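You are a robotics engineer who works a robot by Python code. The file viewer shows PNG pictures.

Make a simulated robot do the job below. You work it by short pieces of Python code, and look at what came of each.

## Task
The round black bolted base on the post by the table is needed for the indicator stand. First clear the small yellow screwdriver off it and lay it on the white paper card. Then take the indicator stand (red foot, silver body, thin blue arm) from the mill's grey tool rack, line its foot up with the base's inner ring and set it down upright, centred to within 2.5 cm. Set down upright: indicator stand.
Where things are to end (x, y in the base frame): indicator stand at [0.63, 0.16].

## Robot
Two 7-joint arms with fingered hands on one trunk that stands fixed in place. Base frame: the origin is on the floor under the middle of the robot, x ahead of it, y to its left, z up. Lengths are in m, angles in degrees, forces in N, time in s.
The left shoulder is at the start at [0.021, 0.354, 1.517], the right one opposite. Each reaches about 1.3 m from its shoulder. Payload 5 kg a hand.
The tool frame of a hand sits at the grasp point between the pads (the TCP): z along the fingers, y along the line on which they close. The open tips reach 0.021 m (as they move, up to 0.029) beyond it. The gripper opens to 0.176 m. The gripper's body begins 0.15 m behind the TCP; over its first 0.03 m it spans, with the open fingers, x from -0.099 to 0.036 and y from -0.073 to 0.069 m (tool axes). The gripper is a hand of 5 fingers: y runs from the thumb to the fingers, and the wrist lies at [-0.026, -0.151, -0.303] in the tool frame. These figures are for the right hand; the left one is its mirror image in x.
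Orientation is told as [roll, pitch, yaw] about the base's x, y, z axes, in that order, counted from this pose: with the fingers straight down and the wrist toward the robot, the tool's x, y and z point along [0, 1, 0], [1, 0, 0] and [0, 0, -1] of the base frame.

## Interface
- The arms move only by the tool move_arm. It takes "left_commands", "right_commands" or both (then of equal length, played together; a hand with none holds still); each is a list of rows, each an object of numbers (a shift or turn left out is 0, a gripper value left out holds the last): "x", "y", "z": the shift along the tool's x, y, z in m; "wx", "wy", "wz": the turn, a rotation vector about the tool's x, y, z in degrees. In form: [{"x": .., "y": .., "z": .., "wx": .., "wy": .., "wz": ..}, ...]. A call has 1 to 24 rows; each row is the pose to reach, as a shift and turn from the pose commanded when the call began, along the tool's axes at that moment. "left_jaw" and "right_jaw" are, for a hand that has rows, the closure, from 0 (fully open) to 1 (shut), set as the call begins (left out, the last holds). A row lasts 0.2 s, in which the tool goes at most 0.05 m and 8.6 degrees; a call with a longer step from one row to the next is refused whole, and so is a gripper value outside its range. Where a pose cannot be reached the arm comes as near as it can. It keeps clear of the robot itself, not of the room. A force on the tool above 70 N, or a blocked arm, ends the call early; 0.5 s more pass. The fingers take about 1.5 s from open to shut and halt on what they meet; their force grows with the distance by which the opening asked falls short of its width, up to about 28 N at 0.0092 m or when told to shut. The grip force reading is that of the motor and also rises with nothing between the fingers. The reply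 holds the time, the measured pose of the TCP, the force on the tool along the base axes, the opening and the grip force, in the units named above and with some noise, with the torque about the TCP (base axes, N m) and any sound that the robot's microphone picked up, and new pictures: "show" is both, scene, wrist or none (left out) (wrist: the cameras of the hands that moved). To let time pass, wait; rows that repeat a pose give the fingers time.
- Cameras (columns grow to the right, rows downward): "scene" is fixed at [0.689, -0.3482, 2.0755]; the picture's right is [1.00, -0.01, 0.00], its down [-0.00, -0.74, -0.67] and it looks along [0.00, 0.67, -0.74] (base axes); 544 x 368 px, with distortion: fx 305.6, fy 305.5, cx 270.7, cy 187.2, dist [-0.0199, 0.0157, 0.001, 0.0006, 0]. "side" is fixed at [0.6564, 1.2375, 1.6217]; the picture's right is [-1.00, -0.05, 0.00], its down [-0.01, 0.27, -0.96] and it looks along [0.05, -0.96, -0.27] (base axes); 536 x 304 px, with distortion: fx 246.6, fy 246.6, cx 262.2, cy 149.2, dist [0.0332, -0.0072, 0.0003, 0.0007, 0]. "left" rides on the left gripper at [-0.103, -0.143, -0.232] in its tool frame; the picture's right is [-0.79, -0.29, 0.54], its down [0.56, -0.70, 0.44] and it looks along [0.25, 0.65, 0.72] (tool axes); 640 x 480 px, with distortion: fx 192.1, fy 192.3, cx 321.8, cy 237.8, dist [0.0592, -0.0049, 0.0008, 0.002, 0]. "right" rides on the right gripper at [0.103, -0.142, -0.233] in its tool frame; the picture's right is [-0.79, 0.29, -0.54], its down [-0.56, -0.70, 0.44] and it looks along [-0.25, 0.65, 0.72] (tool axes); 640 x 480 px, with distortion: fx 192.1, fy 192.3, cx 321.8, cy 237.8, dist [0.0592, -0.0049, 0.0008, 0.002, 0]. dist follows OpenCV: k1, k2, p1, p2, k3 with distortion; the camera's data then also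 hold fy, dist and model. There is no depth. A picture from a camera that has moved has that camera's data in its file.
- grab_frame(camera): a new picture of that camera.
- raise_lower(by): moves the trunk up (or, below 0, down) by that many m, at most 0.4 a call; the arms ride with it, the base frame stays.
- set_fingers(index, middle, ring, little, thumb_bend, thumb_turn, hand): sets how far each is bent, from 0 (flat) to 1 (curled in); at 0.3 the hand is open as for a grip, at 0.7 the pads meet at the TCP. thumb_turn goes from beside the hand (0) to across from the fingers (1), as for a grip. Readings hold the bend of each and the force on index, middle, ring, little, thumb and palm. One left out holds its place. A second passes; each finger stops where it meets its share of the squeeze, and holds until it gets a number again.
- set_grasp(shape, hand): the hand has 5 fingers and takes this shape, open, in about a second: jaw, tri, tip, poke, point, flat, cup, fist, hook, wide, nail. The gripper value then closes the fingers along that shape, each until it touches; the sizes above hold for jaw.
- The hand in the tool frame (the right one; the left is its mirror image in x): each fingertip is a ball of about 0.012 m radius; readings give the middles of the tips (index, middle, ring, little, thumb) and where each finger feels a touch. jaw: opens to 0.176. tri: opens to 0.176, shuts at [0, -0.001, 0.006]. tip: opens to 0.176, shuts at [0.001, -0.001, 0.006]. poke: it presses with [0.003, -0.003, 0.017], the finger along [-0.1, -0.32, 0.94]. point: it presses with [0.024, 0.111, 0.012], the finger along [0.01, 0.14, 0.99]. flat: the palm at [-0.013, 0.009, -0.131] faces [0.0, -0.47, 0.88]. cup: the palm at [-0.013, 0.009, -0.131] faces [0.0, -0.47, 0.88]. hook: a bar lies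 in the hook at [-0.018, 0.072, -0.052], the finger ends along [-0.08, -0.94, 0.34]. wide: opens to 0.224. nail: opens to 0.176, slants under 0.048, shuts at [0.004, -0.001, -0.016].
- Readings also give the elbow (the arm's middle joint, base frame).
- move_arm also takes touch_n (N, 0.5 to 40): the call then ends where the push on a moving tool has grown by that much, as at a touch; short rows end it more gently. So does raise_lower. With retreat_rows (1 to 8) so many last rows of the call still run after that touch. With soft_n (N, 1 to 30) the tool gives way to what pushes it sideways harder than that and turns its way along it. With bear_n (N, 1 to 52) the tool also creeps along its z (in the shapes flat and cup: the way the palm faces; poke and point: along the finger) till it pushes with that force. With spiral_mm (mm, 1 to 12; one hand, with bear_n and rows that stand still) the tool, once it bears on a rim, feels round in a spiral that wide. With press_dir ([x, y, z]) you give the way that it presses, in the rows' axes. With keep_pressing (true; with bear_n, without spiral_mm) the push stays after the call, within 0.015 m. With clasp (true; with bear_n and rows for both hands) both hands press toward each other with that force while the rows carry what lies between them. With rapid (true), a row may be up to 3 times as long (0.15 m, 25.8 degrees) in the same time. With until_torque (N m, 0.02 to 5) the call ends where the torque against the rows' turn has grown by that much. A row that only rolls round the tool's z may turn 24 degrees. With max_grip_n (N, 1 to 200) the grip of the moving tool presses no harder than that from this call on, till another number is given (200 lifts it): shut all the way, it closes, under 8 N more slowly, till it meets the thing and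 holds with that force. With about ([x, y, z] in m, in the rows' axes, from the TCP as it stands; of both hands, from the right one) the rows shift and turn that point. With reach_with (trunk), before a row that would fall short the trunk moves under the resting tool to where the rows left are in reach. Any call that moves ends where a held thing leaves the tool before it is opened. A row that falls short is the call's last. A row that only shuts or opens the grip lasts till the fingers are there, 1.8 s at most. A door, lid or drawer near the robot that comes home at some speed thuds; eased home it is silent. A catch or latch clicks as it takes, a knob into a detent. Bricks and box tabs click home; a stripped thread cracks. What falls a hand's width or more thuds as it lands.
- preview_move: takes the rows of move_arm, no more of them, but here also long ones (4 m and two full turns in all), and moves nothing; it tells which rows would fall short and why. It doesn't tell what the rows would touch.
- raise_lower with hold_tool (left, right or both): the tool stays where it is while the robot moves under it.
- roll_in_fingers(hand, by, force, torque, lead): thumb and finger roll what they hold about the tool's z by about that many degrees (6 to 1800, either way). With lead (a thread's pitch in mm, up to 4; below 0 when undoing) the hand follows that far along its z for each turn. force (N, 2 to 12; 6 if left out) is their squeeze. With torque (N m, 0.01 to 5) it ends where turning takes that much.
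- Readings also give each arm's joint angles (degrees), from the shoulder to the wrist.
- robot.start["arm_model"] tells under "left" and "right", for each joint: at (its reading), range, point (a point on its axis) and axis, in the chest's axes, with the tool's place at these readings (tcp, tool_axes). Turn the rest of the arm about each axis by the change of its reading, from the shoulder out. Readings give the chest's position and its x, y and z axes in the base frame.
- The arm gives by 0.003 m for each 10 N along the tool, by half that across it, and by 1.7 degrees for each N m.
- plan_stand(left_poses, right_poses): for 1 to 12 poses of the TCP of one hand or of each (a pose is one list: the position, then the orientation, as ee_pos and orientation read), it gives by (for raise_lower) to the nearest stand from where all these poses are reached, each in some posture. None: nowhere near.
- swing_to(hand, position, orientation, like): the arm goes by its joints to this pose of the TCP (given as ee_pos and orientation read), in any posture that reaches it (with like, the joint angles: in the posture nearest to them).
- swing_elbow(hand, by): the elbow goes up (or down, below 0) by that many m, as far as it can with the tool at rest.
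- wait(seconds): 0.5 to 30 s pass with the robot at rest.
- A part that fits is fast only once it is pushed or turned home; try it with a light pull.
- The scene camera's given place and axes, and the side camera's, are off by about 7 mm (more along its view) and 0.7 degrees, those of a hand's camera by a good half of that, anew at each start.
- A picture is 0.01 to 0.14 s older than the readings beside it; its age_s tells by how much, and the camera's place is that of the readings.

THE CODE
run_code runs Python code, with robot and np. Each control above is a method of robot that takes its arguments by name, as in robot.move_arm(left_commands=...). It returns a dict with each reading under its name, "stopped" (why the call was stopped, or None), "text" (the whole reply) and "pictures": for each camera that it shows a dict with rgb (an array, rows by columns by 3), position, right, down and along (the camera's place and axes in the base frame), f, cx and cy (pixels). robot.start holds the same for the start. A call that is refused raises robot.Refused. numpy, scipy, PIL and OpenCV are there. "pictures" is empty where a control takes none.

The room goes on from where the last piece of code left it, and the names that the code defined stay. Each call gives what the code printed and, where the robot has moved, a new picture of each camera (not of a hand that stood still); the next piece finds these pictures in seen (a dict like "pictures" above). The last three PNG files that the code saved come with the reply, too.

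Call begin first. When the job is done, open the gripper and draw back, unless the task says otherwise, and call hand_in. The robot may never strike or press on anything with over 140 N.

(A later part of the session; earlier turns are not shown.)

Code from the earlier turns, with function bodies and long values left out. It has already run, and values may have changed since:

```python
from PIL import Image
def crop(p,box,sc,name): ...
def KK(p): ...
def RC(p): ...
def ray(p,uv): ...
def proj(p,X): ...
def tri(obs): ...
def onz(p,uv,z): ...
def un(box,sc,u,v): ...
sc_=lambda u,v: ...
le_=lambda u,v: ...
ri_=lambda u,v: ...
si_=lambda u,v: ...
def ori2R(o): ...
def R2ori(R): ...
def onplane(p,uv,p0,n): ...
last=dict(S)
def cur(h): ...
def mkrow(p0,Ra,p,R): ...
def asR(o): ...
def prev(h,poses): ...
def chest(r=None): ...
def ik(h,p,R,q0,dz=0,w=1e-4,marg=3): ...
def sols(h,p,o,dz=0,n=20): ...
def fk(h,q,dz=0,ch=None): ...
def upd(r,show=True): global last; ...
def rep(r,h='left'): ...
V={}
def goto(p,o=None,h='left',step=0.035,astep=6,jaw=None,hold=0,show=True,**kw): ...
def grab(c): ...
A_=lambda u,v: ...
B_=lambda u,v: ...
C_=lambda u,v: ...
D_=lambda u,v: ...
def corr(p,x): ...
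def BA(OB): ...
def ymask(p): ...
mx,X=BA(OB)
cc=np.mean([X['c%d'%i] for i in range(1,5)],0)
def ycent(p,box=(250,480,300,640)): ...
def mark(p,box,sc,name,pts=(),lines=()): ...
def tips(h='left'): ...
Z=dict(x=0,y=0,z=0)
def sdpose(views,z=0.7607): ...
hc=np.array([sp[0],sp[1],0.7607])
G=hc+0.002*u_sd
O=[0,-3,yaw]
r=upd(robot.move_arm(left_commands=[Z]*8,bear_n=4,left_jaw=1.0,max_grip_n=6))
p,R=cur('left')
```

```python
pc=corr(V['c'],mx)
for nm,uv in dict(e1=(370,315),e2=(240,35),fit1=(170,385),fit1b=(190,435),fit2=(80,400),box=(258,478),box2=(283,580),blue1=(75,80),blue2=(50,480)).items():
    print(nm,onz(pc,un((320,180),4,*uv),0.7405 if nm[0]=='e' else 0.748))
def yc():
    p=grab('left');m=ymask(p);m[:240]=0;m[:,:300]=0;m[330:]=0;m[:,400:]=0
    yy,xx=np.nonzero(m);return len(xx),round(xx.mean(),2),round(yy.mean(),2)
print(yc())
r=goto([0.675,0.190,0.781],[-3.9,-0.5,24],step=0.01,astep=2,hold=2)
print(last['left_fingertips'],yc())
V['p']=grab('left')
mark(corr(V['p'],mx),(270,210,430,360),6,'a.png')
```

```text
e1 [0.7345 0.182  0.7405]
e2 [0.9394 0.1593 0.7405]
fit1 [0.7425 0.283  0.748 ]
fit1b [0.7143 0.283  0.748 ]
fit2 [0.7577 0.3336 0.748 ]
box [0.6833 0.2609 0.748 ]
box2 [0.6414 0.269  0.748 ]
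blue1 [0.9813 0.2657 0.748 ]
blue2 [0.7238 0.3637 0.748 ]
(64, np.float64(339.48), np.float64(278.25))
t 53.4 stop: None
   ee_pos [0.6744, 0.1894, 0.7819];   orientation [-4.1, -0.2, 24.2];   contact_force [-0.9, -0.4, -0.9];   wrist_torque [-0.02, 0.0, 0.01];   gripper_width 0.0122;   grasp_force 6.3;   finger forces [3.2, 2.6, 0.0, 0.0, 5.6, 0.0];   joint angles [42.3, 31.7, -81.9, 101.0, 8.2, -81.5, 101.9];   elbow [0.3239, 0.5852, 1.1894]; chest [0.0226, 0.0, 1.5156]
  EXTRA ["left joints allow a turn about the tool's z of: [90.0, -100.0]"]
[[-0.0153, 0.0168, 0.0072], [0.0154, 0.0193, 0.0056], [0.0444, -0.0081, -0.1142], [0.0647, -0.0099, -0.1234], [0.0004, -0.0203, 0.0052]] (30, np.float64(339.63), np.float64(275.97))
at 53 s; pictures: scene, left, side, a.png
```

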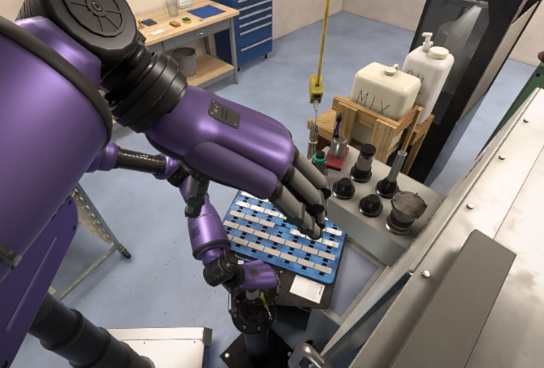

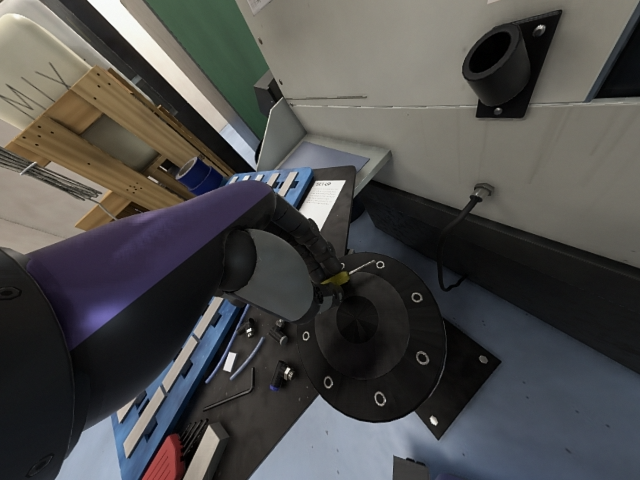

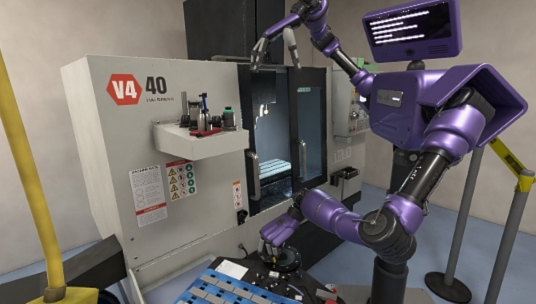

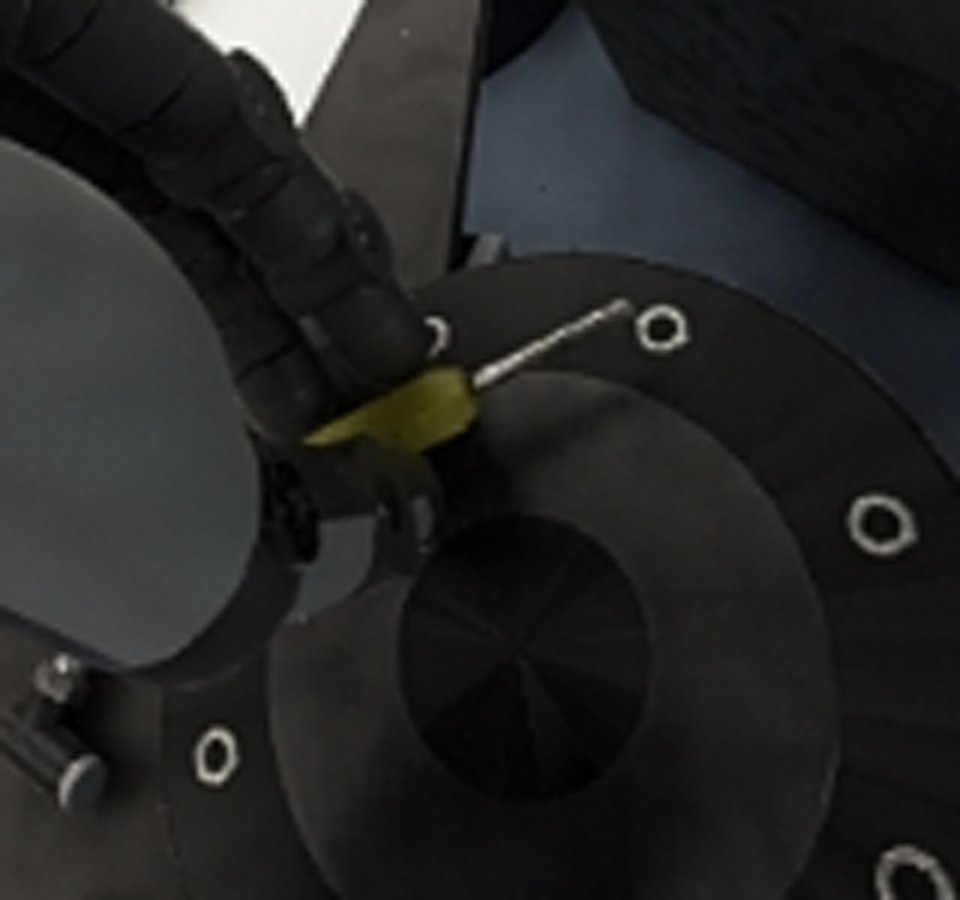

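```python
r=goto([0.725,0.225,0.781],[-3.9,-0.5,32],step=0.01,astep=2)
if not r['stopped']: r=goto([0.79,0.236,0.779],[-3.9,-0.5,40],step=0.01,astep=2)
if not r['stopped']: r=goto([0.860,0.253,0.776],[-3.9,-0.5,45],step=0.01,astep=2,hold=2)
V['q']=grab('left')
mark(corr(V['q'],mx),(270,190,430,360),6,'a.png',pts=[cc]+[X['c%d'%i] for i in range(1,5)])
print(tips()[[0,1,4]])
```

```text
t 55.2 stop: None
   ee_pos [0.725, 0.2266, 0.7808];   orientation [-3.7, -0.6, 31.9];   contact_force [1.4, -0.2, 0.3];   wrist_torque [0.05, 0.09, 0.02];   gripper_width 0.0122;   grasp_force 5.4;   finger forces [3.3, 2.5, 0.0, 0.0, 5.5, 0.0];   joint angles [43.9, 30.5, -79.6, 94.6, 10.5, -82.4, 104.0];   elbow [0.3378, 0.5753, 1.1964]; chest [0.0228, -0.0001, 1.5157]
  EXTRA ["left joints allow a turn about the tool's z of: [90.0, -120.0]"]
t 57.1 stop: None
   ee_pos [0.7889, 0.237, 0.7785];   orientation [-3.7, -0.6, 39.9];   contact_force [-0.4, -0.2, -0.2];   wrist_torque [0.03, 0.01, -0.01];   gripper_width 0.0122;   grasp_force 5.5;   finger forces [3.2, 2.4, 0.1, 0.0, 5.7, 0.1];   joint angles [45.9, 25.4, -76.5, 84.0, 12.5, -82.7, 105.2];   elbow [0.3579, 0.5368, 1.1955]; chest [0.0229, -0.0001, 1.5155]
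  EXTRA ["left joints allow a turn about the tool's z of: [80.0, -90.0]"]
t 59.3 stop: None
   ee_pos [0.8597, 0.2507, 0.7767];   orientation [-4.3, -0.4, 44.8];   contact_force [0.4, -0.3, -0.3];   wrist_torque [0.03, -0.06, 0.02];   gripper_width 0.0133;   grasp_force 6.6;   finger forces [3.4, 1.9, 0.1, 0.0, 5.1, 0.0];   joint angles [48.7, 20.4, -73.8, 71.0, 14.3, -78.8, 103.7];   elbow [0.386, 0.4936, 1.2075]; chest [0.0217, -0.0006, 1.5154]
  EXTRA ["left joints allow a turn about the tool's z of: [70.0, -50.0]"]
[[0.8828 0.2514 0.7708]
 [0.8629 0.2749 0.7701]
 [0.8469 0.2358 0.7721]]
at 59 s; pictures: scene, left, side, a.png
```

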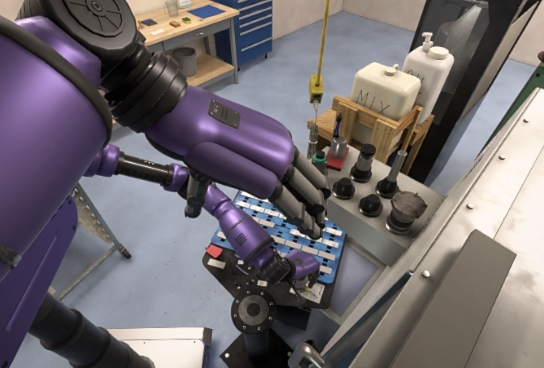

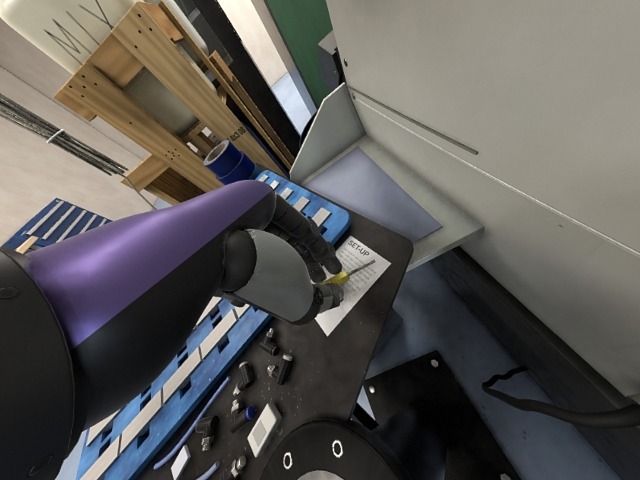

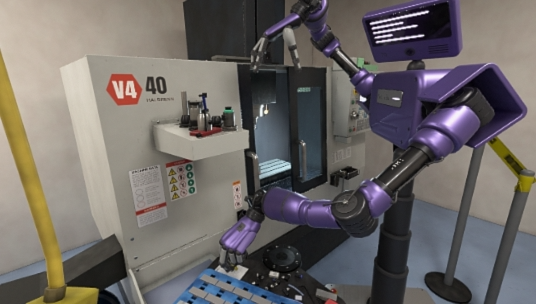

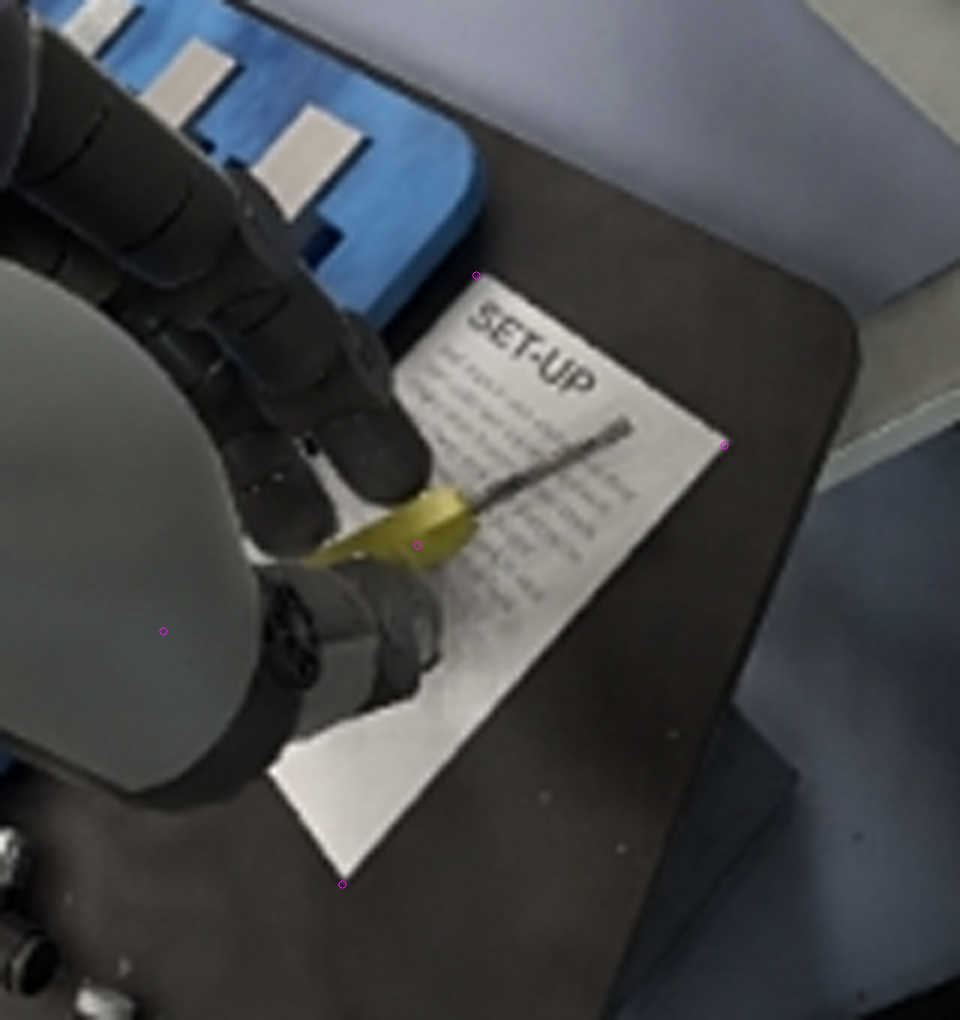

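```python
r=goto([0.860,0.256,0.767],[-3.9,-0.5,46],step=0.003,astep=2,touch_n=3)
r=goto([0.860,0.256,0.755],[-3.9,-0.5,46],step=0.0015,astep=2,touch_n=2.5)
r=upd(robot.wait(seconds=0.6))
print(tips()[[0,1,4]])
V['q']=grab('left')
mark(corr(V['q'],mx),(270,190,430,360),6,'a.png',pts=[cc]+[X['c%d'%i] for i in range(1,5)])
```

```text
t 60.6 stop: None
   ee_pos [0.8611, 0.256, 0.7665];   orientation [-3.9, -0.5, 46.1];   contact_force [-1.2, -0.5, 0.2];   wrist_torque [-0.03, 0.0, 0.03];   gripper_width 0.0133;   grasp_force 6.3;   finger forces [3.3, 2.0, 0.1, 0.0, 5.2, 0.0];   joint angles [48.4, 19.6, -73.6, 69.0, 13.9, -78.7, 104.3];   elbow [0.3857, 0.4889, 1.2021]; chest [0.0219, -0.0006, 1.5154]
  EXTRA ["left joints allow a turn about the tool's z of: [80.0, -50.0]"]
t 62.2 stop: stopped in row 5 (left hand): the force on the tool changed by as much as was asked; the commanded pose now lies on the row's line, as far along as the tool got
   ee_pos [0.8597, 0.2559, 0.7628];   orientation [-3.9, -0.8, 46.2];   contact_force [-1.5, 0.4, -0.9];   wrist_torque [0.0, 0.0, 0.02];   gripper_width 0.0133;   grasp_force 6.0;   finger forces [3.2, 2.2, 0.0, 0.1, 5.1, 0.0];   joint angles [48.6, 19.6, -74.6, 68.9, 13.9, -78.5, 105.1];   elbow [0.3878, 0.4887, 1.1997]; chest [0.0226, 0.0005, 1.5154]
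  EXTRA ["left joints allow a turn about the tool's z of: [80.0, -50.0]", "stopped in row 5 (left hand): the force on the tool changed by as much as was asked; the commanded pose now lies on the row's line, as far along as the tool got"]
t 62.8 stop: None
   ee_pos [0.8598, 0.2557, 0.7629];   orientation [-3.9, -0.8, 46.1];   contact_force [0.2, -0.6, -0.1];   wrist_torque [0.01, 0.0, 0.0];   gripper_width 0.0132;   grasp_force 6.2;   finger forces [3.1, 1.9, 0.0, 0.1, 5.0, 0.0];   joint angles [48.6, 19.6, -74.6, 68.9, 14.0, -78.5, 105.1];   elbow [0.3878, 0.4887, 1.1997]; chest [0.0227, 0.0005, 1.5154]
[[0.8829 0.2569 0.757 ]
 [0.8623 0.2785 0.7565]
 [0.8459 0.2397 0.7575]]
at 63 s; pictures: scene, left, side, a.png
```

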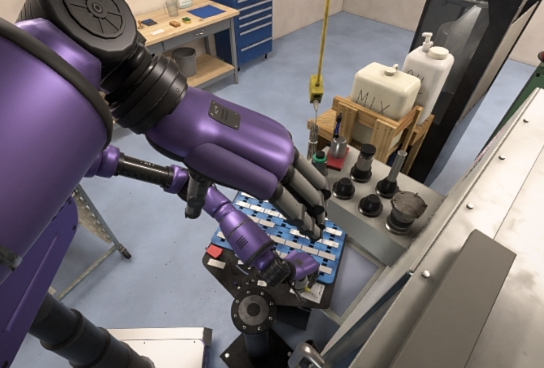

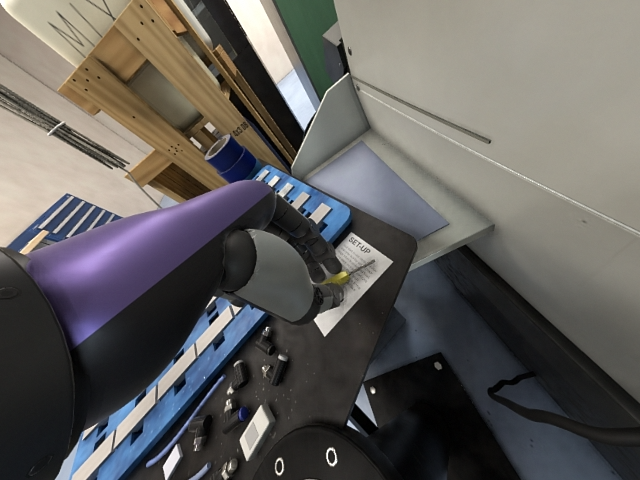

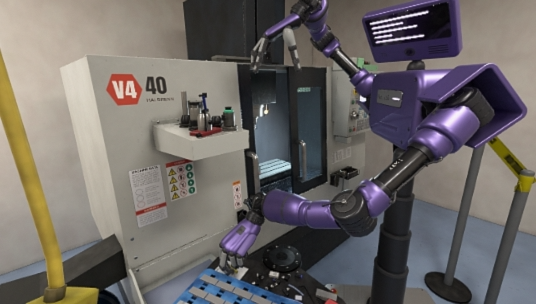

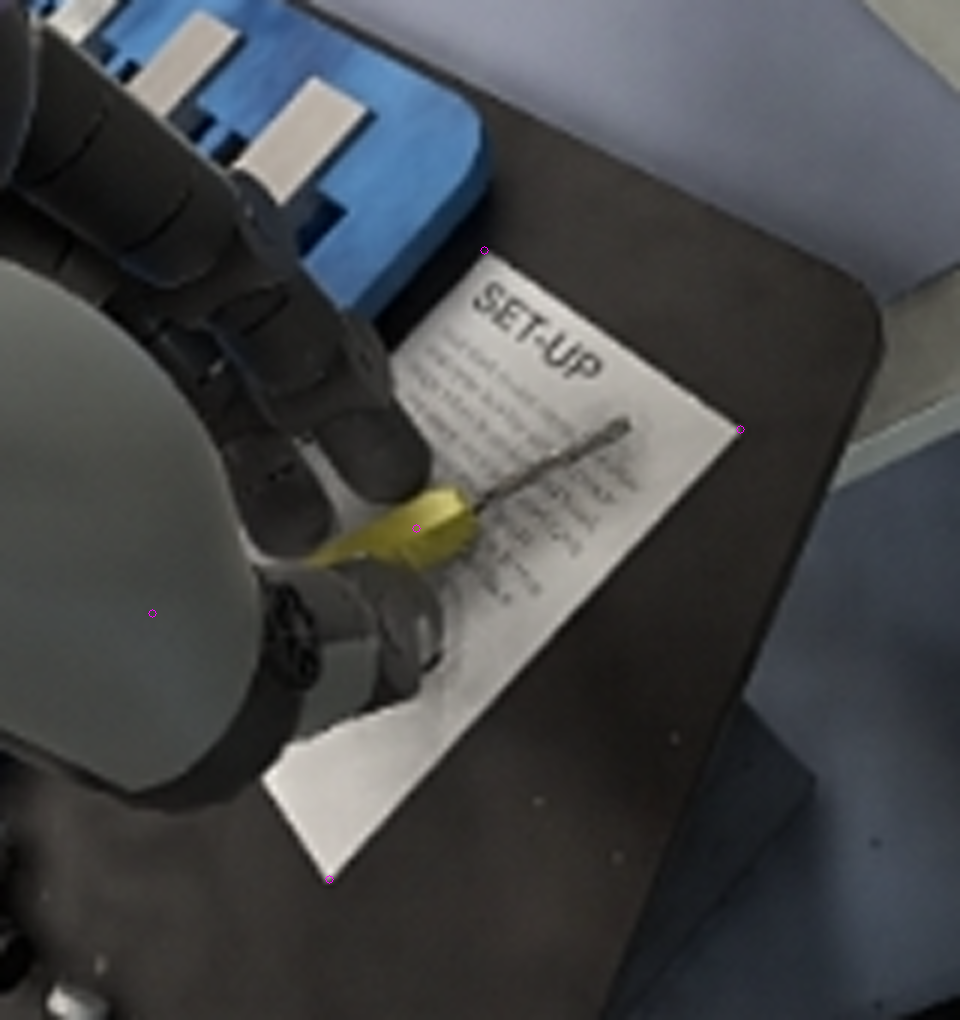

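```python
r=upd(robot.move_arm(left_commands=[dict(z=0.0015)]*3))
r=upd(robot.move_arm(left_commands=[Z]*5,left_jaw=0.84))
p,R=cur('left')
goto(p+[0,0,0.03],R,step=0.006)
goto([0.80,0.30,0.86],[0,0,15],step=0.02,astep=4,hold=2)
V['r']=grab('left')
mark(corr(V['r'],mx),(300,190,460,340),6,'a.png',pts=[cc]+[X['c%d'%i] for i in range(1,5)])
```

```text
t 63.5 stop: None
   ee_pos [0.8618, 0.2559, 0.7627];   orientation [-3.9, -1.0, 46.2];   contact_force [-1.5, -1.4, 2.1];   wrist_torque [0.1, -0.08, 0.05];   gripper_width 0.0109;   grasp_force 5.7;   finger forces [2.9, 4.9, 0.0, 0.0, 5.3, 0.0];   joint angles [48.7, 19.4, -74.6, 68.5, 13.9, -78.5, 105.1];   elbow [0.3888, 0.4864, 1.201]; chest [0.0226, 0.0004, 1.5154]
  EXTRA ["left joints allow a turn about the tool's z of: [70.0, -50.0]"]
t 65.9 stop: None
   ee_pos [0.8599, 0.2529, 0.7642];   orientation [-3.8, -1.0, 46.2];   contact_force [-3.6, -5.4, 5.1];   wrist_torque [0.24, -0.05, 0.06];   gripper_width 0.0263;   grasp_force 0.1;   finger forces [0.0, 8.5, 0.0, 0.0, 0.0, 0.0];   joint angles [48.7, 19.2, -74.6, 68.6, 13.9, -78.8, 105.1];   elbow [0.3866, 0.4871, 1.2037]; chest [0.0224, 0.0008, 1.5157]
  EXTRA ["left joints allow a turn about the tool's z of: [70.0, -50.0]"]
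t 67.5 stop: None
   ee_pos [0.8596, 0.2568, 0.7924];   orientation [-3.8, -0.6, 46.2];   contact_force [0.6, 0.3, -0.3];   wrist_torque [-0.03, 0.06, 0.03];   gripper_width 0.0271;   grasp_force 0.0;   finger forces [0.1, 0.0, 0.0, 0.0, 0.0, 0.0];   joint angles [49.3, 20.9, -73.2, 72.3, 14.9, -81.2, 103.9];   elbow [0.391, 0.4981, 1.2102]; chest [0.0226, -0.0006, 1.5153]
  EXTRA ["left joints allow a turn about the tool's z of: [80.0, -50.0]"]
t 69.9 stop: None
   ee_pos [0.8024, 0.2986, 0.8586];   orientation [0.0, 0.1, 15.1];   contact_force [0.0, -0.1, 0.3];   wrist_torque [-0.02, -0.05, 0.0];   gripper_width 0.0271;   grasp_force 0.0;   finger forces [0.0, 0.1, 0.0, 0.0, 0.0, 0.1];   joint angles [51.9, 38.5, -77.5, 94.4, 22.0, -70.0, 80.3];   elbow [0.3506, 0.6363, 1.2674]; chest [0.0223, 0.0005, 1.5167]
  EXTRA ["left joints allow a turn about the tool's z of: [50.0, -120.0]"]
at 70 s; pictures: scene, left, side, a.png
```

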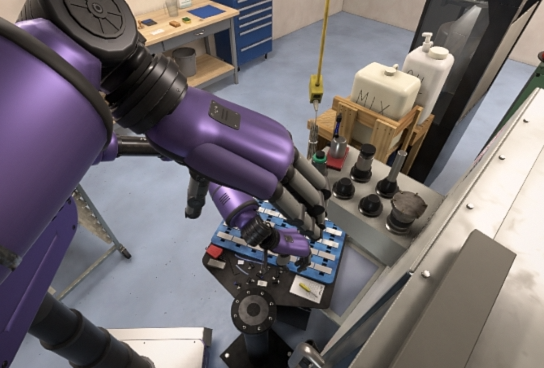

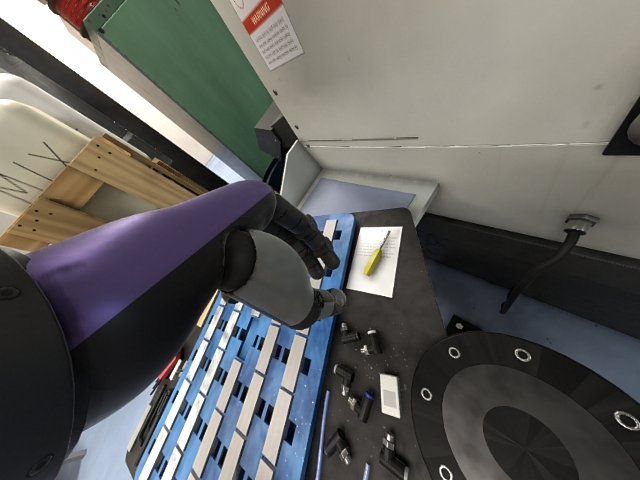

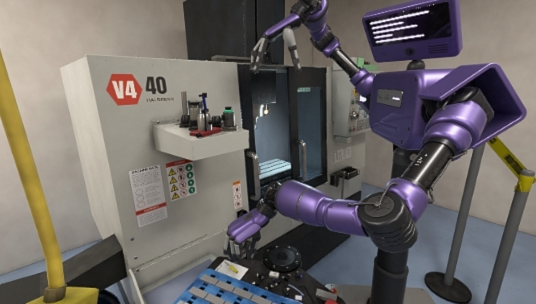

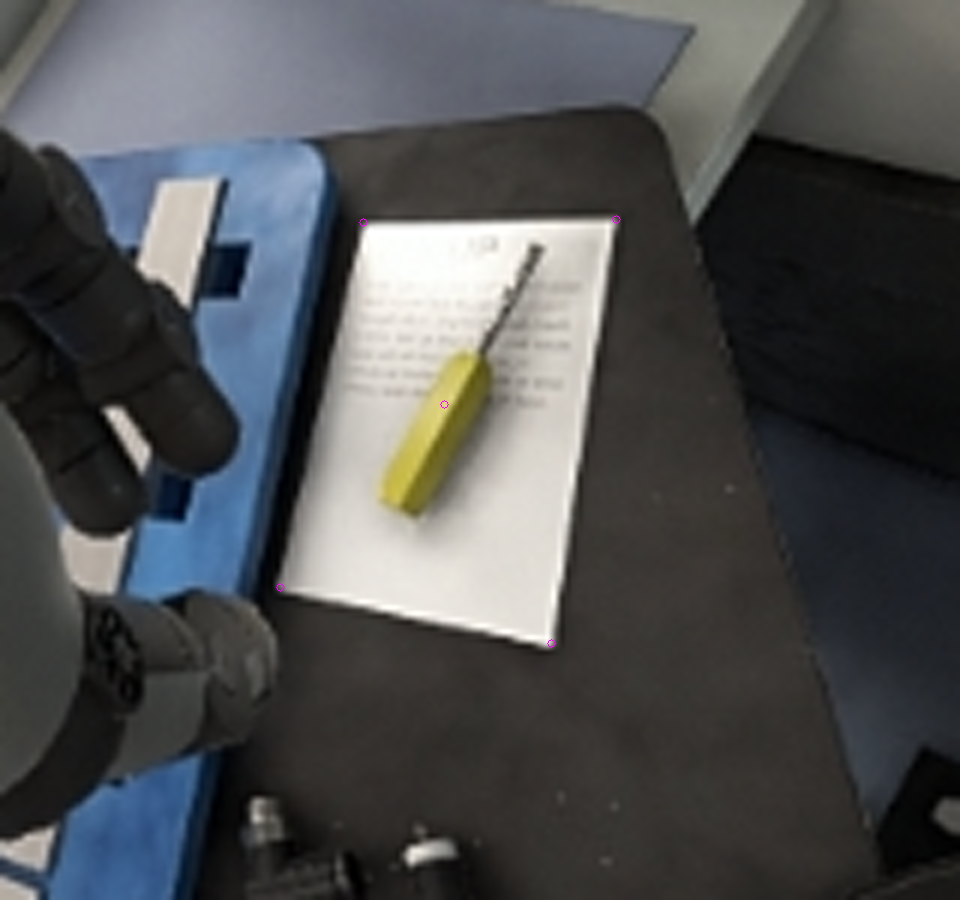

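```python
path=[([0.62,0.42,1.0],[0,0,5]),([0.64,0.52,1.3],[0,0,0]),([0.66,0.52,1.6],[0,0,0]),([0.80,0.47,1.66],[0,0,0]),([0.90,0.375,1.64],[0,0,-8]),([0.90,0.375,1.48],[0,0,-8])]
r=prev('left',path)
q=np.array(last['left_joint angles'])
for p,o in path:
    q,e=ik('left',np.array(p),ori2R(o),q,w=1e-3);print(p,np.round(q),round(e,4),fk('left',q)[2][3])
```

```text
every row is in reach
left fingertips at the last pose, as now bent (base frame): [[0.922, 0.358, 1.475], [0.926, 0.387, 1.475], [0.892, 0.421, 1.579], [0.893, 0.441, 1.59], [0.87, 0.38, 1.476]]
[0.62, 0.42, 1.0] [ 52.  69. -76. 129.  29. -68.  75.] 0.0 [0.1925 0.808  1.3937]
[0.64, 0.52, 1.3] [ 72.  81. -58. 127.  69. -76.  46.] 0.0 [0.1289 0.8428 1.5021]
[0.66, 0.52, 1.6] [ 100.   63.  -52.  106.   82. -106.   38.] 0.0 [0.2614 0.7881 1.5836]
[0.8, 0.47, 1.66] [ 107.   46.  -58.   83.   73. -104.   31.] 0.0 [0.3664 0.6943 1.6411]
[0.9, 0.375, 1.64] [106.  34. -60.  69.  71. -97.  22.] 0.0 [0.4301 0.6085 1.652 ]
[0.9, 0.375, 1.48] [ 93.  42. -61.  84.  69. -88.  29.] 0.0 [0.413  0.6625 1.5571]
at 70 s; pictures: scene, side
```

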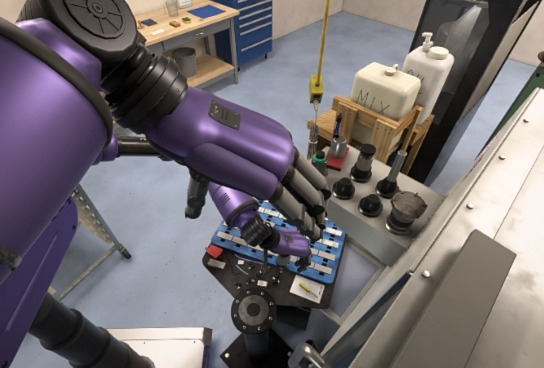

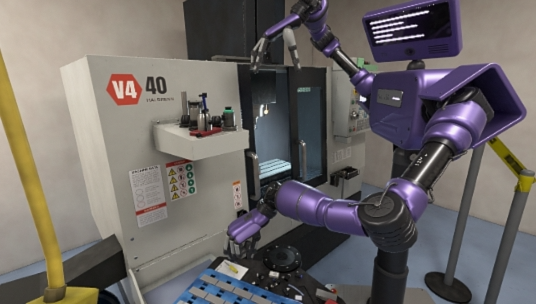

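```python
for p,o in path[:2]+[([0.68,0.52,1.45],[0,0,0])]:
    r=goto(p,o)
    assert not r['stopped']
r=upd(robot.wait(seconds=0.5),False);V['s1']=grab('left')
r=goto([0.70,0.52,1.62],[0,0,0]);assert not r['stopped']
r=goto([0.86,0.56,1.60],[0,0,-10],hold=2);assert not r['stopped']
V['s2']=grab('left')
Image.fromarray(V['s1']['rgb']).save('a.png')
for k in ('s1','s2'): print(proj(V[k],[[0.9,0.37,1.44],[0.9,0.38,1.58]]))
```

```text
t 72.6 stop: None
   ee_pos [0.6194, 0.4197, 1.0033];   orientation [-0.2, -0.4, 4.7];   contact_force [0.7, 0.0, 0.4];   wrist_torque [0.04, 0.06, -0.01];   gripper_width 0.0271;   grasp_force 0.0;   finger forces [0.0, 0.1, 0.1, 0.0, 0.0, 0.0];   joint angles [51.0, 69.6, -74.7, 129.3, 29.2, -67.7, 74.6];   elbow [0.187, 0.811, 1.3908]; chest [0.0228, 0.0007, 1.5165]
  EXTRA ["left joints allow a turn about the tool's z of: [230.0, -100.0]"]
t 75.5 stop: None
   ee_pos [0.6393, 0.5223, 1.2964];   orientation [0.1, 0.6, 0.2];   contact_force [-0.2, -0.1, 0.4];   wrist_torque [0.05, 0.0, 0.0];   gripper_width 0.0271;   grasp_force 0.0;   finger forces [0.0, 0.1, 0.0, 0.1, 0.0, 0.0];   joint angles [73.2, 81.1, -59.1, 126.8, 69.8, -76.6, 46.1];   elbow [0.1306, 0.8466, 1.4987]; chest [0.0235, 0.0004, 1.5142]
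  EXTRA ["left joints allow a turn about the tool's z of: [210.0, -140.0]"]
t 77.2 stop: None
   ee_pos [0.6819, 0.5168, 1.4518];   orientation [0.1, 0.0, -0.1];   contact_force [0.9, 0.5, -0.3];   wrist_torque [0.0, -0.05, 0.01];   gripper_width 0.0271;   grasp_force 0.0;   finger forces [0.0, 0.1, 0.1, 0.0, 0.1, 0.0];   joint angles [86.1, 70.6, -53.8, 115.7, 76.8, -92.1, 40.4];   elbow [0.2112, 0.8162, 1.5302]; chest [0.0218, 0.0003, 1.5191]
  EXTRA ["left joints allow a turn about the tool's z of: [160.0, -150.0]"]
t 79.6 stop: None
   ee_pos [0.6969, 0.5186, 1.621];   orientation [0.2, -0.1, -0.1];   contact_force [0.5, 0.2, -0.1];   wrist_torque [0.0, -0.01, 0.04];   gripper_width 0.0271;   grasp_force 0.1;   finger forces [0.0, 0.0, 0.1, 0.0, 0.0, 0.0];   joint angles [101.6, 59.0, -51.6, 99.7, 78.9, -107.0, 34.4];   elbow [0.294, 0.7648, 1.5948]; chest [0.0229, 0.0002, 1.5167]
  EXTRA ["left joints allow a turn about the tool's z of: [100.0, -110.0]"]
t 82.2 stop: None
   ee_pos [0.8592, 0.5639, 1.6016];   orientation [-0.3, -0.1, -9.6];   contact_force [0.3, 0.2, 0.4];   wrist_torque [0.06, 0.02, 0.0];   gripper_width 0.0271;   grasp_force 0.0;   finger forces [0.1, 0.0, 0.0, 0.1, 0.0, 0.0];   joint angles [100.3, 49.3, -54.5, 72.7, 74.8, -95.9, 9.6];   elbow [0.3609, 0.7148, 1.602]; chest [0.0233, 0.0001, 1.5196]
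  EXTRA ["left joints allow a turn about the tool's z of: [50.0, -120.0]"]
[[351.8714 154.8787]
 [307.6594  89.5718]]
[[425.8965 227.3634]
 [406.371  188.0891]]
at 82 s; pictures: scene, left, side, a.png
```

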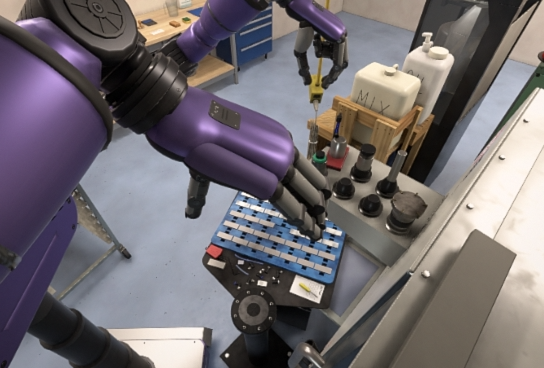

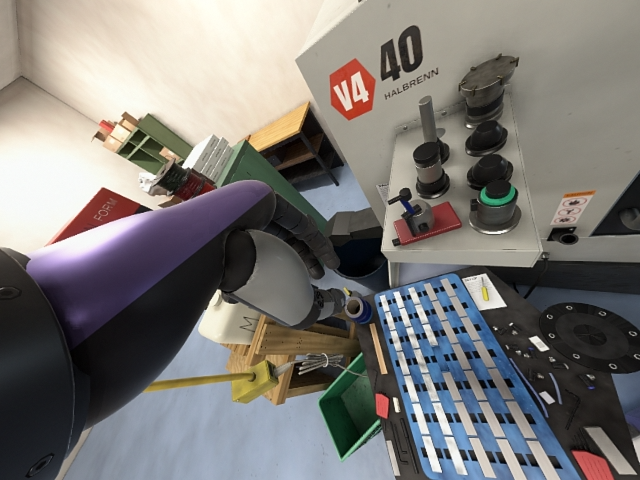

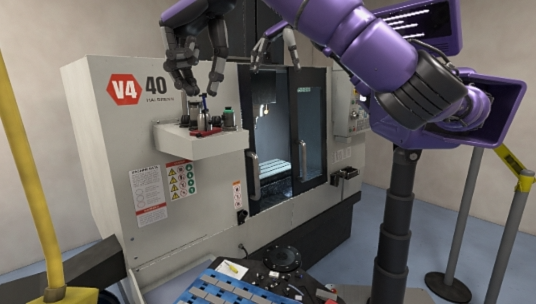

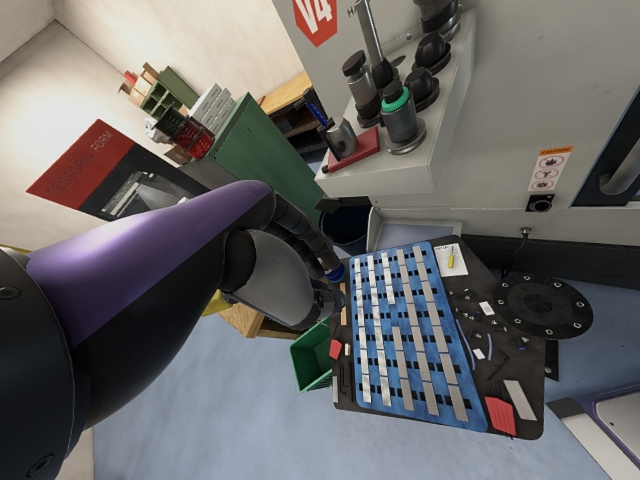

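```python
r=goto([0.93,0.58,1.50],[0,0,-5],hold=2);assert not r['stopped']
V['s3']=grab('left')
r=goto([0.93,0.58,1.65],[0,0,-5]);assert not r['stopped']
r=goto([0.90,0.385,1.65],[0,0,-5],hold=2);assert not r['stopped']
V['s4']=grab('left')
BX={}
def cropat(k,P,half,sc,name):
    c=proj(corr(V[k],mx),P)[0];b=(int(c[0]-half),int(c[1]-half),int(c[0]+half),int(c[1]+half));BX[k]=(b,sc);crop(V[k],b,sc,name);print(k,b,sc)
cropat('s1',[0.9,0.37,1.49],62,8,'a.png')
cropat('s3',[0.9,0.37,1.49],70,8,'b.png')
cropat('s4',[0.9,0.37,1.49],62,8,'c.png')
```

```text
t 84.1 stop: None
   ee_pos [0.9286, 0.5796, 1.4973];   orientation [0.2, 0.1, -5.4];   contact_force [1.1, -0.3, -1.7];   wrist_torque [-0.08, 0.13, -0.03];   gripper_width 0.0271;   grasp_force 0.1;   finger forces [0.1, 0.0, 0.0, 0.1, 0.0, 0.0];   joint angles [93.7, 47.8, -57.1, 68.8, 70.2, -86.9, 10.4];   elbow [0.3746, 0.706, 1.5588]; chest [0.0244, 0.0006, 1.5182]
  EXTRA ["left joints allow a turn about the tool's z of: [50.0, -100.0]"]
t 85.6 stop: None
   ee_pos [0.9327, 0.5829, 1.6526];   orientation [0.0, -0.1, -5.0];   contact_force [-0.2, 0.2, -0.3];   wrist_torque [-0.04, 0.0, -0.01];   gripper_width 0.0271;   grasp_force 0.1;   finger forces [0.0, 0.1, 0.0, 0.0, 0.0, 0.0];   joint angles [108.5, 38.3, -57.8, 50.1, 68.4, -94.4, 2.8];   elbow [0.4067, 0.6395, 1.6658]; chest [0.0228, 0.0015, 1.5183]
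  EXTRA ["left joints allow a turn about the tool's z of: [20.0, -80.0]"]
t 88.4 stop: None
   ee_pos [0.8991, 0.3837, 1.6484];   orientation [-0.4, 0.0, -4.7];   contact_force [0.4, -0.1, 0.2];   wrist_torque [0.0, 0.02, -0.01];   gripper_width 0.0271;   grasp_force 0.1;   finger forces [0.1, 0.0, 0.0, 0.0, 0.0, 0.1];   joint angles [105.1, 33.8, -57.4, 69.0, 68.0, -98.8, 24.4];   elbow [0.4327, 0.6063, 1.6523]; chest [0.0224, 0.0005, 1.5208]
  EXTRA ["left joints allow a turn about the tool's z of: [60.0, -90.0]"]
s1 (280, 71, 404, 195) 8
s3 (410, 126, 550, 266) 8
s4 (310, 236, 434, 360) 8
at 88 s; pictures: scene, left, side, a.png, b.png, c.png
```

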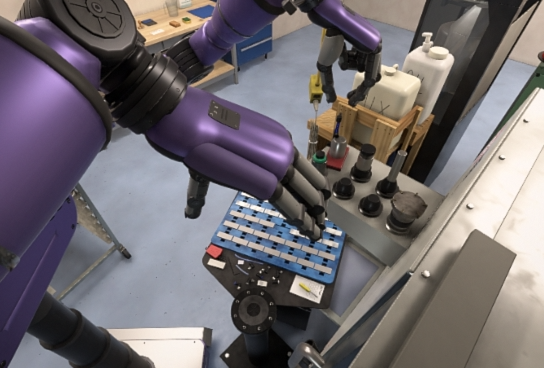

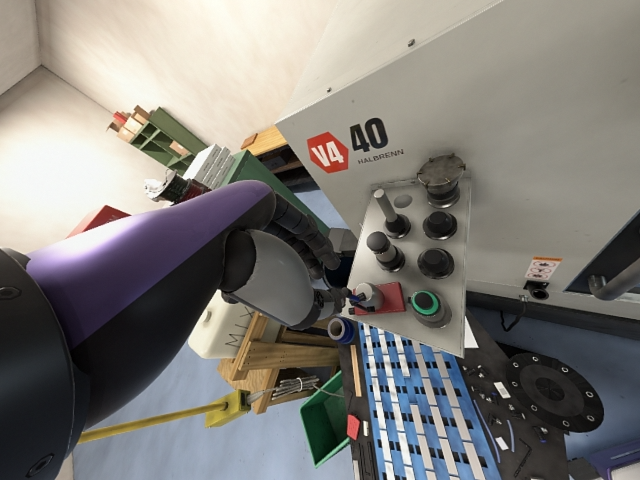

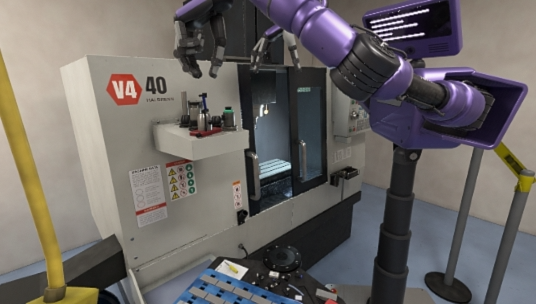

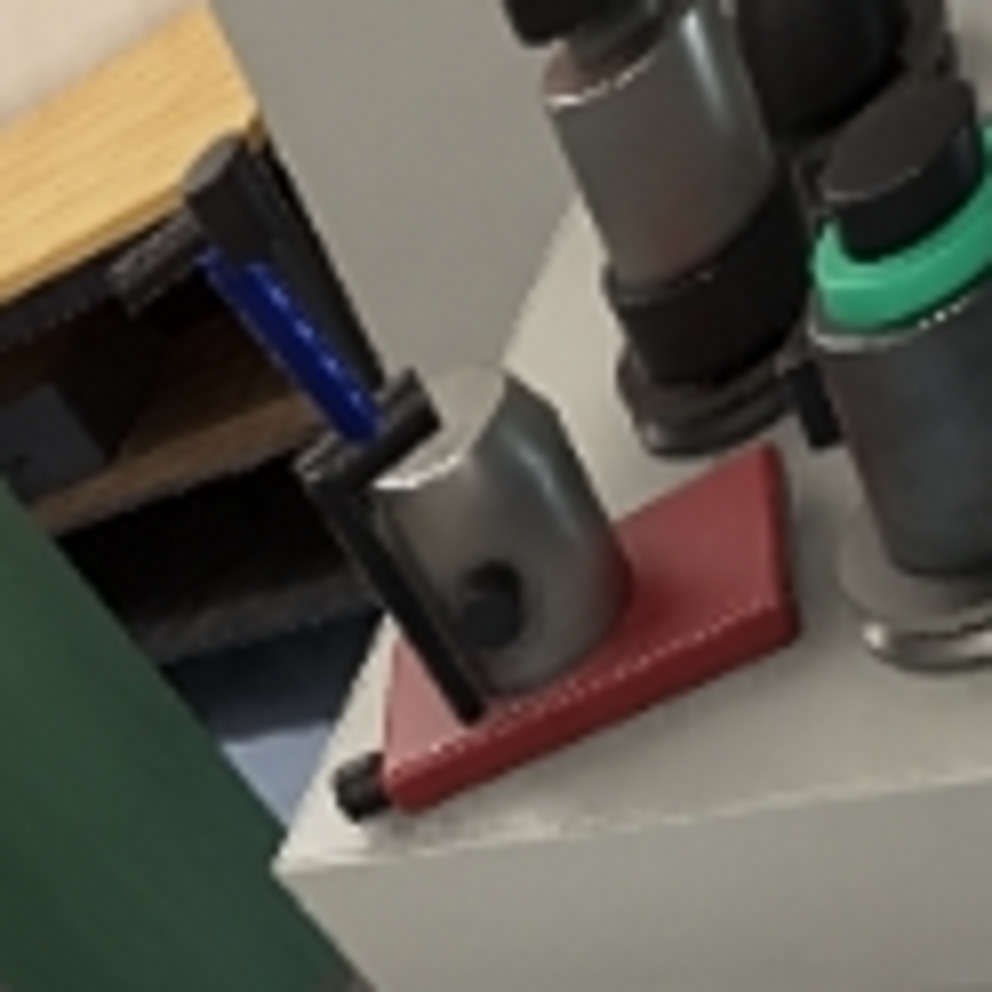

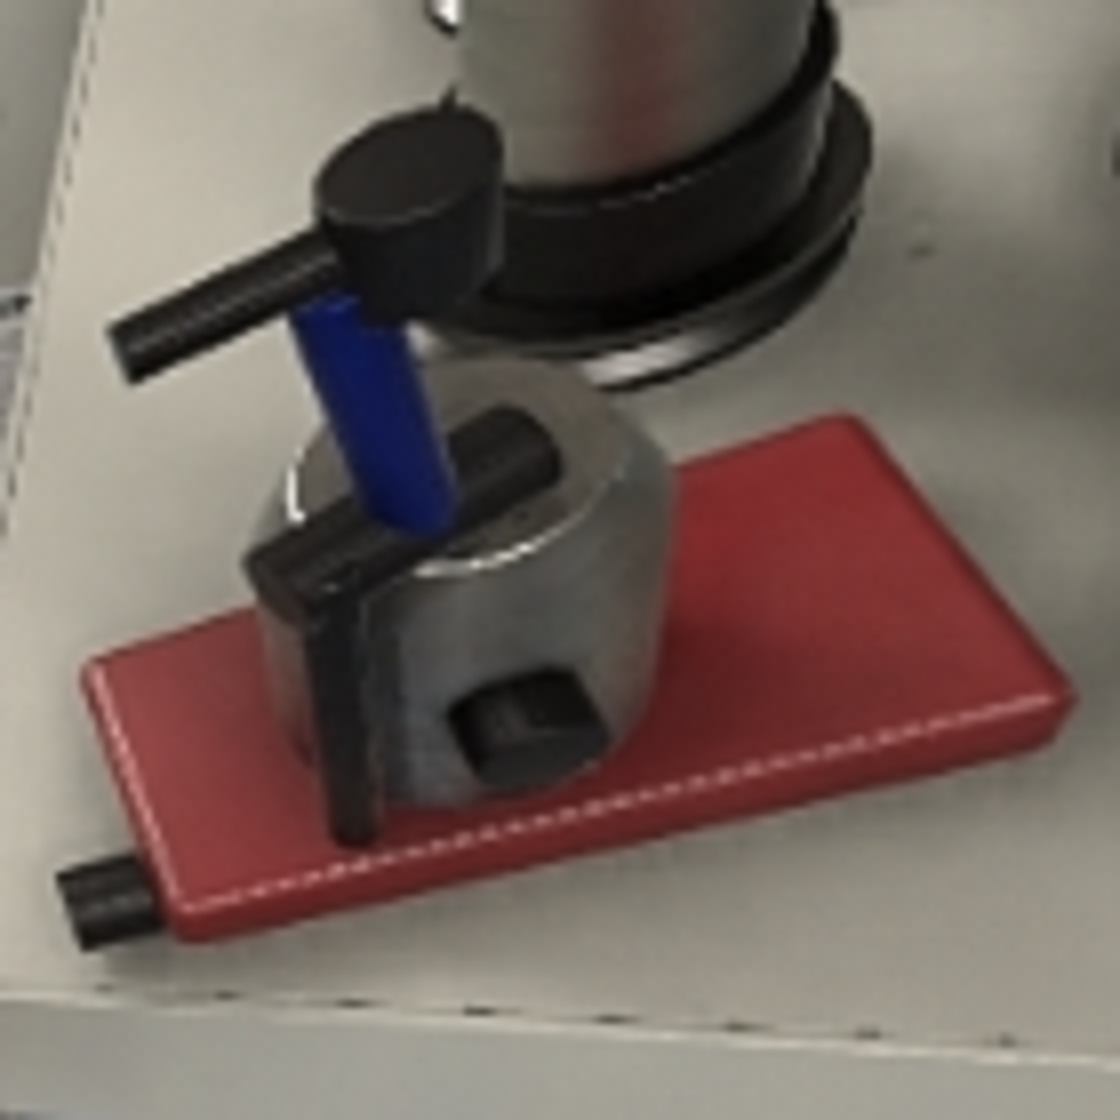

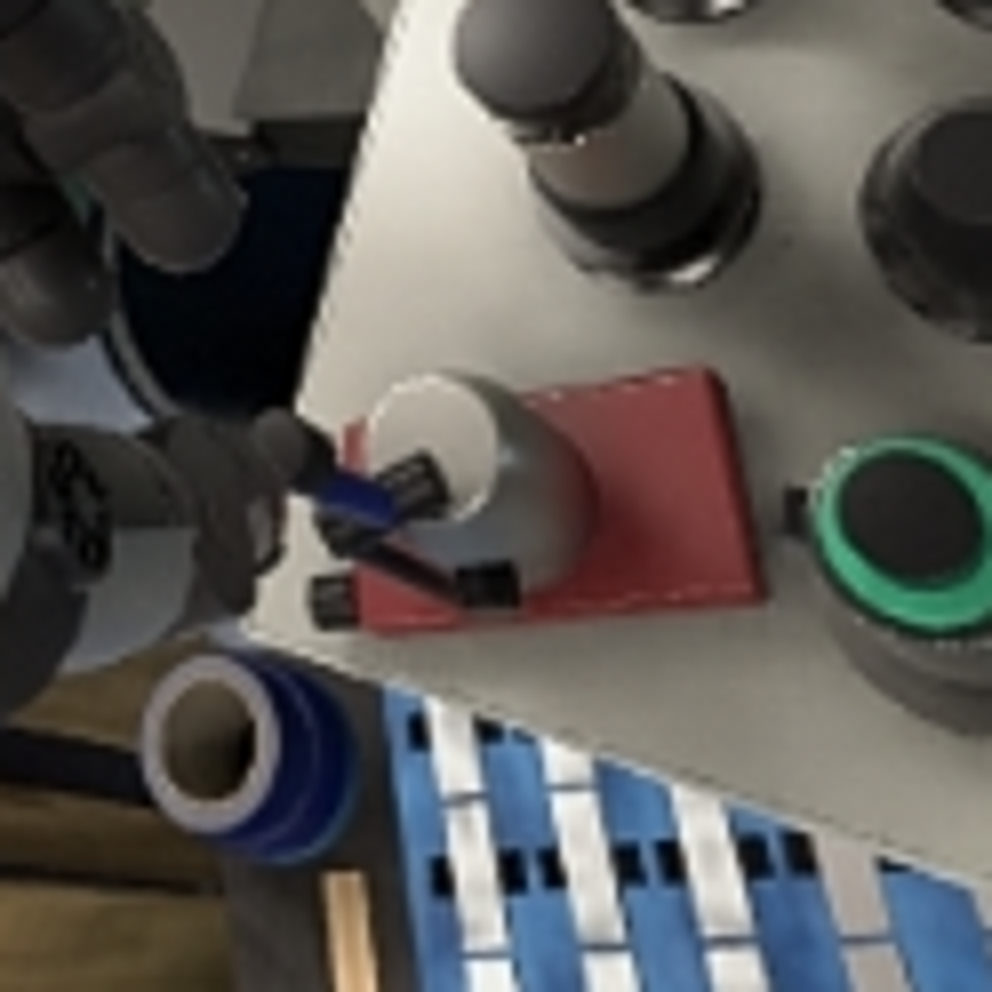

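```python
def W(k,u,v): return (corr(V[k],mx),un(BX[k][0],BX[k][1],u,v))
F={
'foot near right':[W('s1',783,592),W('s3',1066,692),W('s4',762,590)],
'foot far right':[W('s1',768,447),W('s3',845,414),W('s4',708,368)],
'foot near left':[W('s1',388,775),W('s3',178,912),W('s4',362,622)],
'foot far left':[W('s3',84,668),W('s4',345,428)],
'foot nr bottom':[W('s1',800,630),W('s3',1055,742)],
'body top':[W('s1',437,427),W('s3',460,465),W('s4',432,447)],
'head top':[W('s1',215,163),W('s3',408,165),W('s4',277,438)],
'head rod end':[W('s1',120,290),W('s3',120,352)],
'bar left':[W('s1',315,475),W('s3',272,588),W('s4',333,533)],
'bar right':[W('s1',425,395),W('s3',540,440),W('s4',435,478)],
'post bottom':[W('s1',472,712),W('s3',355,835),W('s4',470,598)],
'knob':[W('s1',493,610),W('s3',545,750),W('s4',490,600)],
'foot knob':[W('s1',348,793),W('s3',72,910),W('s4',318,600)],
'rack corner':[W('s1',275,868),W('s4',243,635)],
'green top':[W('s1',893,138),W('s4',910,512)],
}
FX={}
for k,v in F.items():
    FX[k],e=tri(v);print(k,FX[k],e)
fc=np.mean([FX[k] for k in ('foot near right','foot far right','foot near left','foot far left')],0);print('foot centre',fc)
d=FX['foot near left']-FX['foot near right'];print(np.linalg.norm(d),np.degrees(np.arctan2(d[1],d[0])),np.linalg.norm(FX['foot far right']-FX['foot near right']))
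def circ(c,r,n=24): 
    P=[np.array(c)+[r*np.cos(a),r*np.sin(a),0] for a in np.linspace(0,2*np.pi,n+1)];return list(zip(P[:-1],P[1:]))
bt=FX['body top'];zf=fc[2]
L=circ(bt,0.017)+circ([bt[0],bt[1],zf],0.024)+circ([bt[0],bt[1],bt[2]-0.012],0.024)
for k,nm in (('s1','a.png'),('s3','b.png'),('s4','c.png')): mark(corr(V[k],mx),BX[k][0],7,nm,lines=L,pts=list(FX.values()))
```

```text
foot near right [0.8642 0.3325 1.4479] [0.0007 0.0008 0.0007]
foot far right [0.9156 0.3092 1.4473] [0.0005 0.0004 0.0005]
foot near left [0.9097 0.4284 1.4484] [0.0016 0.001  0.0008]
foot far left [0.9604 0.4064 1.4473] [0.0002 0.0002]
foot nr bottom [0.8636 0.3323 1.4365] [0.0008 0.0008]
body top [0.9137 0.3735 1.5075] [0.0003 0.0006 0.0007]
head top [0.9042 0.3872 1.5789] [0.0007 0.0005 0.0006]
head rod end [0.9136 0.4141 1.5724] [0.0002 0.0002]
bar left [0.9065 0.4036 1.5205] [0.0022 0.0022 0.0011]
bar right [0.9017 0.3739 1.5206] [0.0005 0.0004 0.0008]
post bottom [0.9011 0.4005 1.4505] [0.0016 0.0023 0.0032]
knob [0.8855 0.3866 1.4794] [0.0013 0.0011 0.0006]
foot knob [0.9238 0.4395 1.443 ] [0.0008 0.0006 0.0004]
rack corner [0.9311 0.4684 1.4351] [0.0003 0.0003]
green top [0.8422 0.2937 1.5243] [0.0001 0.0001]
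foot centre [0.9125 0.3691 1.4477]
0.10618422991581739 64.62698381015913 0.05636990146282451
at 88 s; pictures: a.png, b.png, c.png
```

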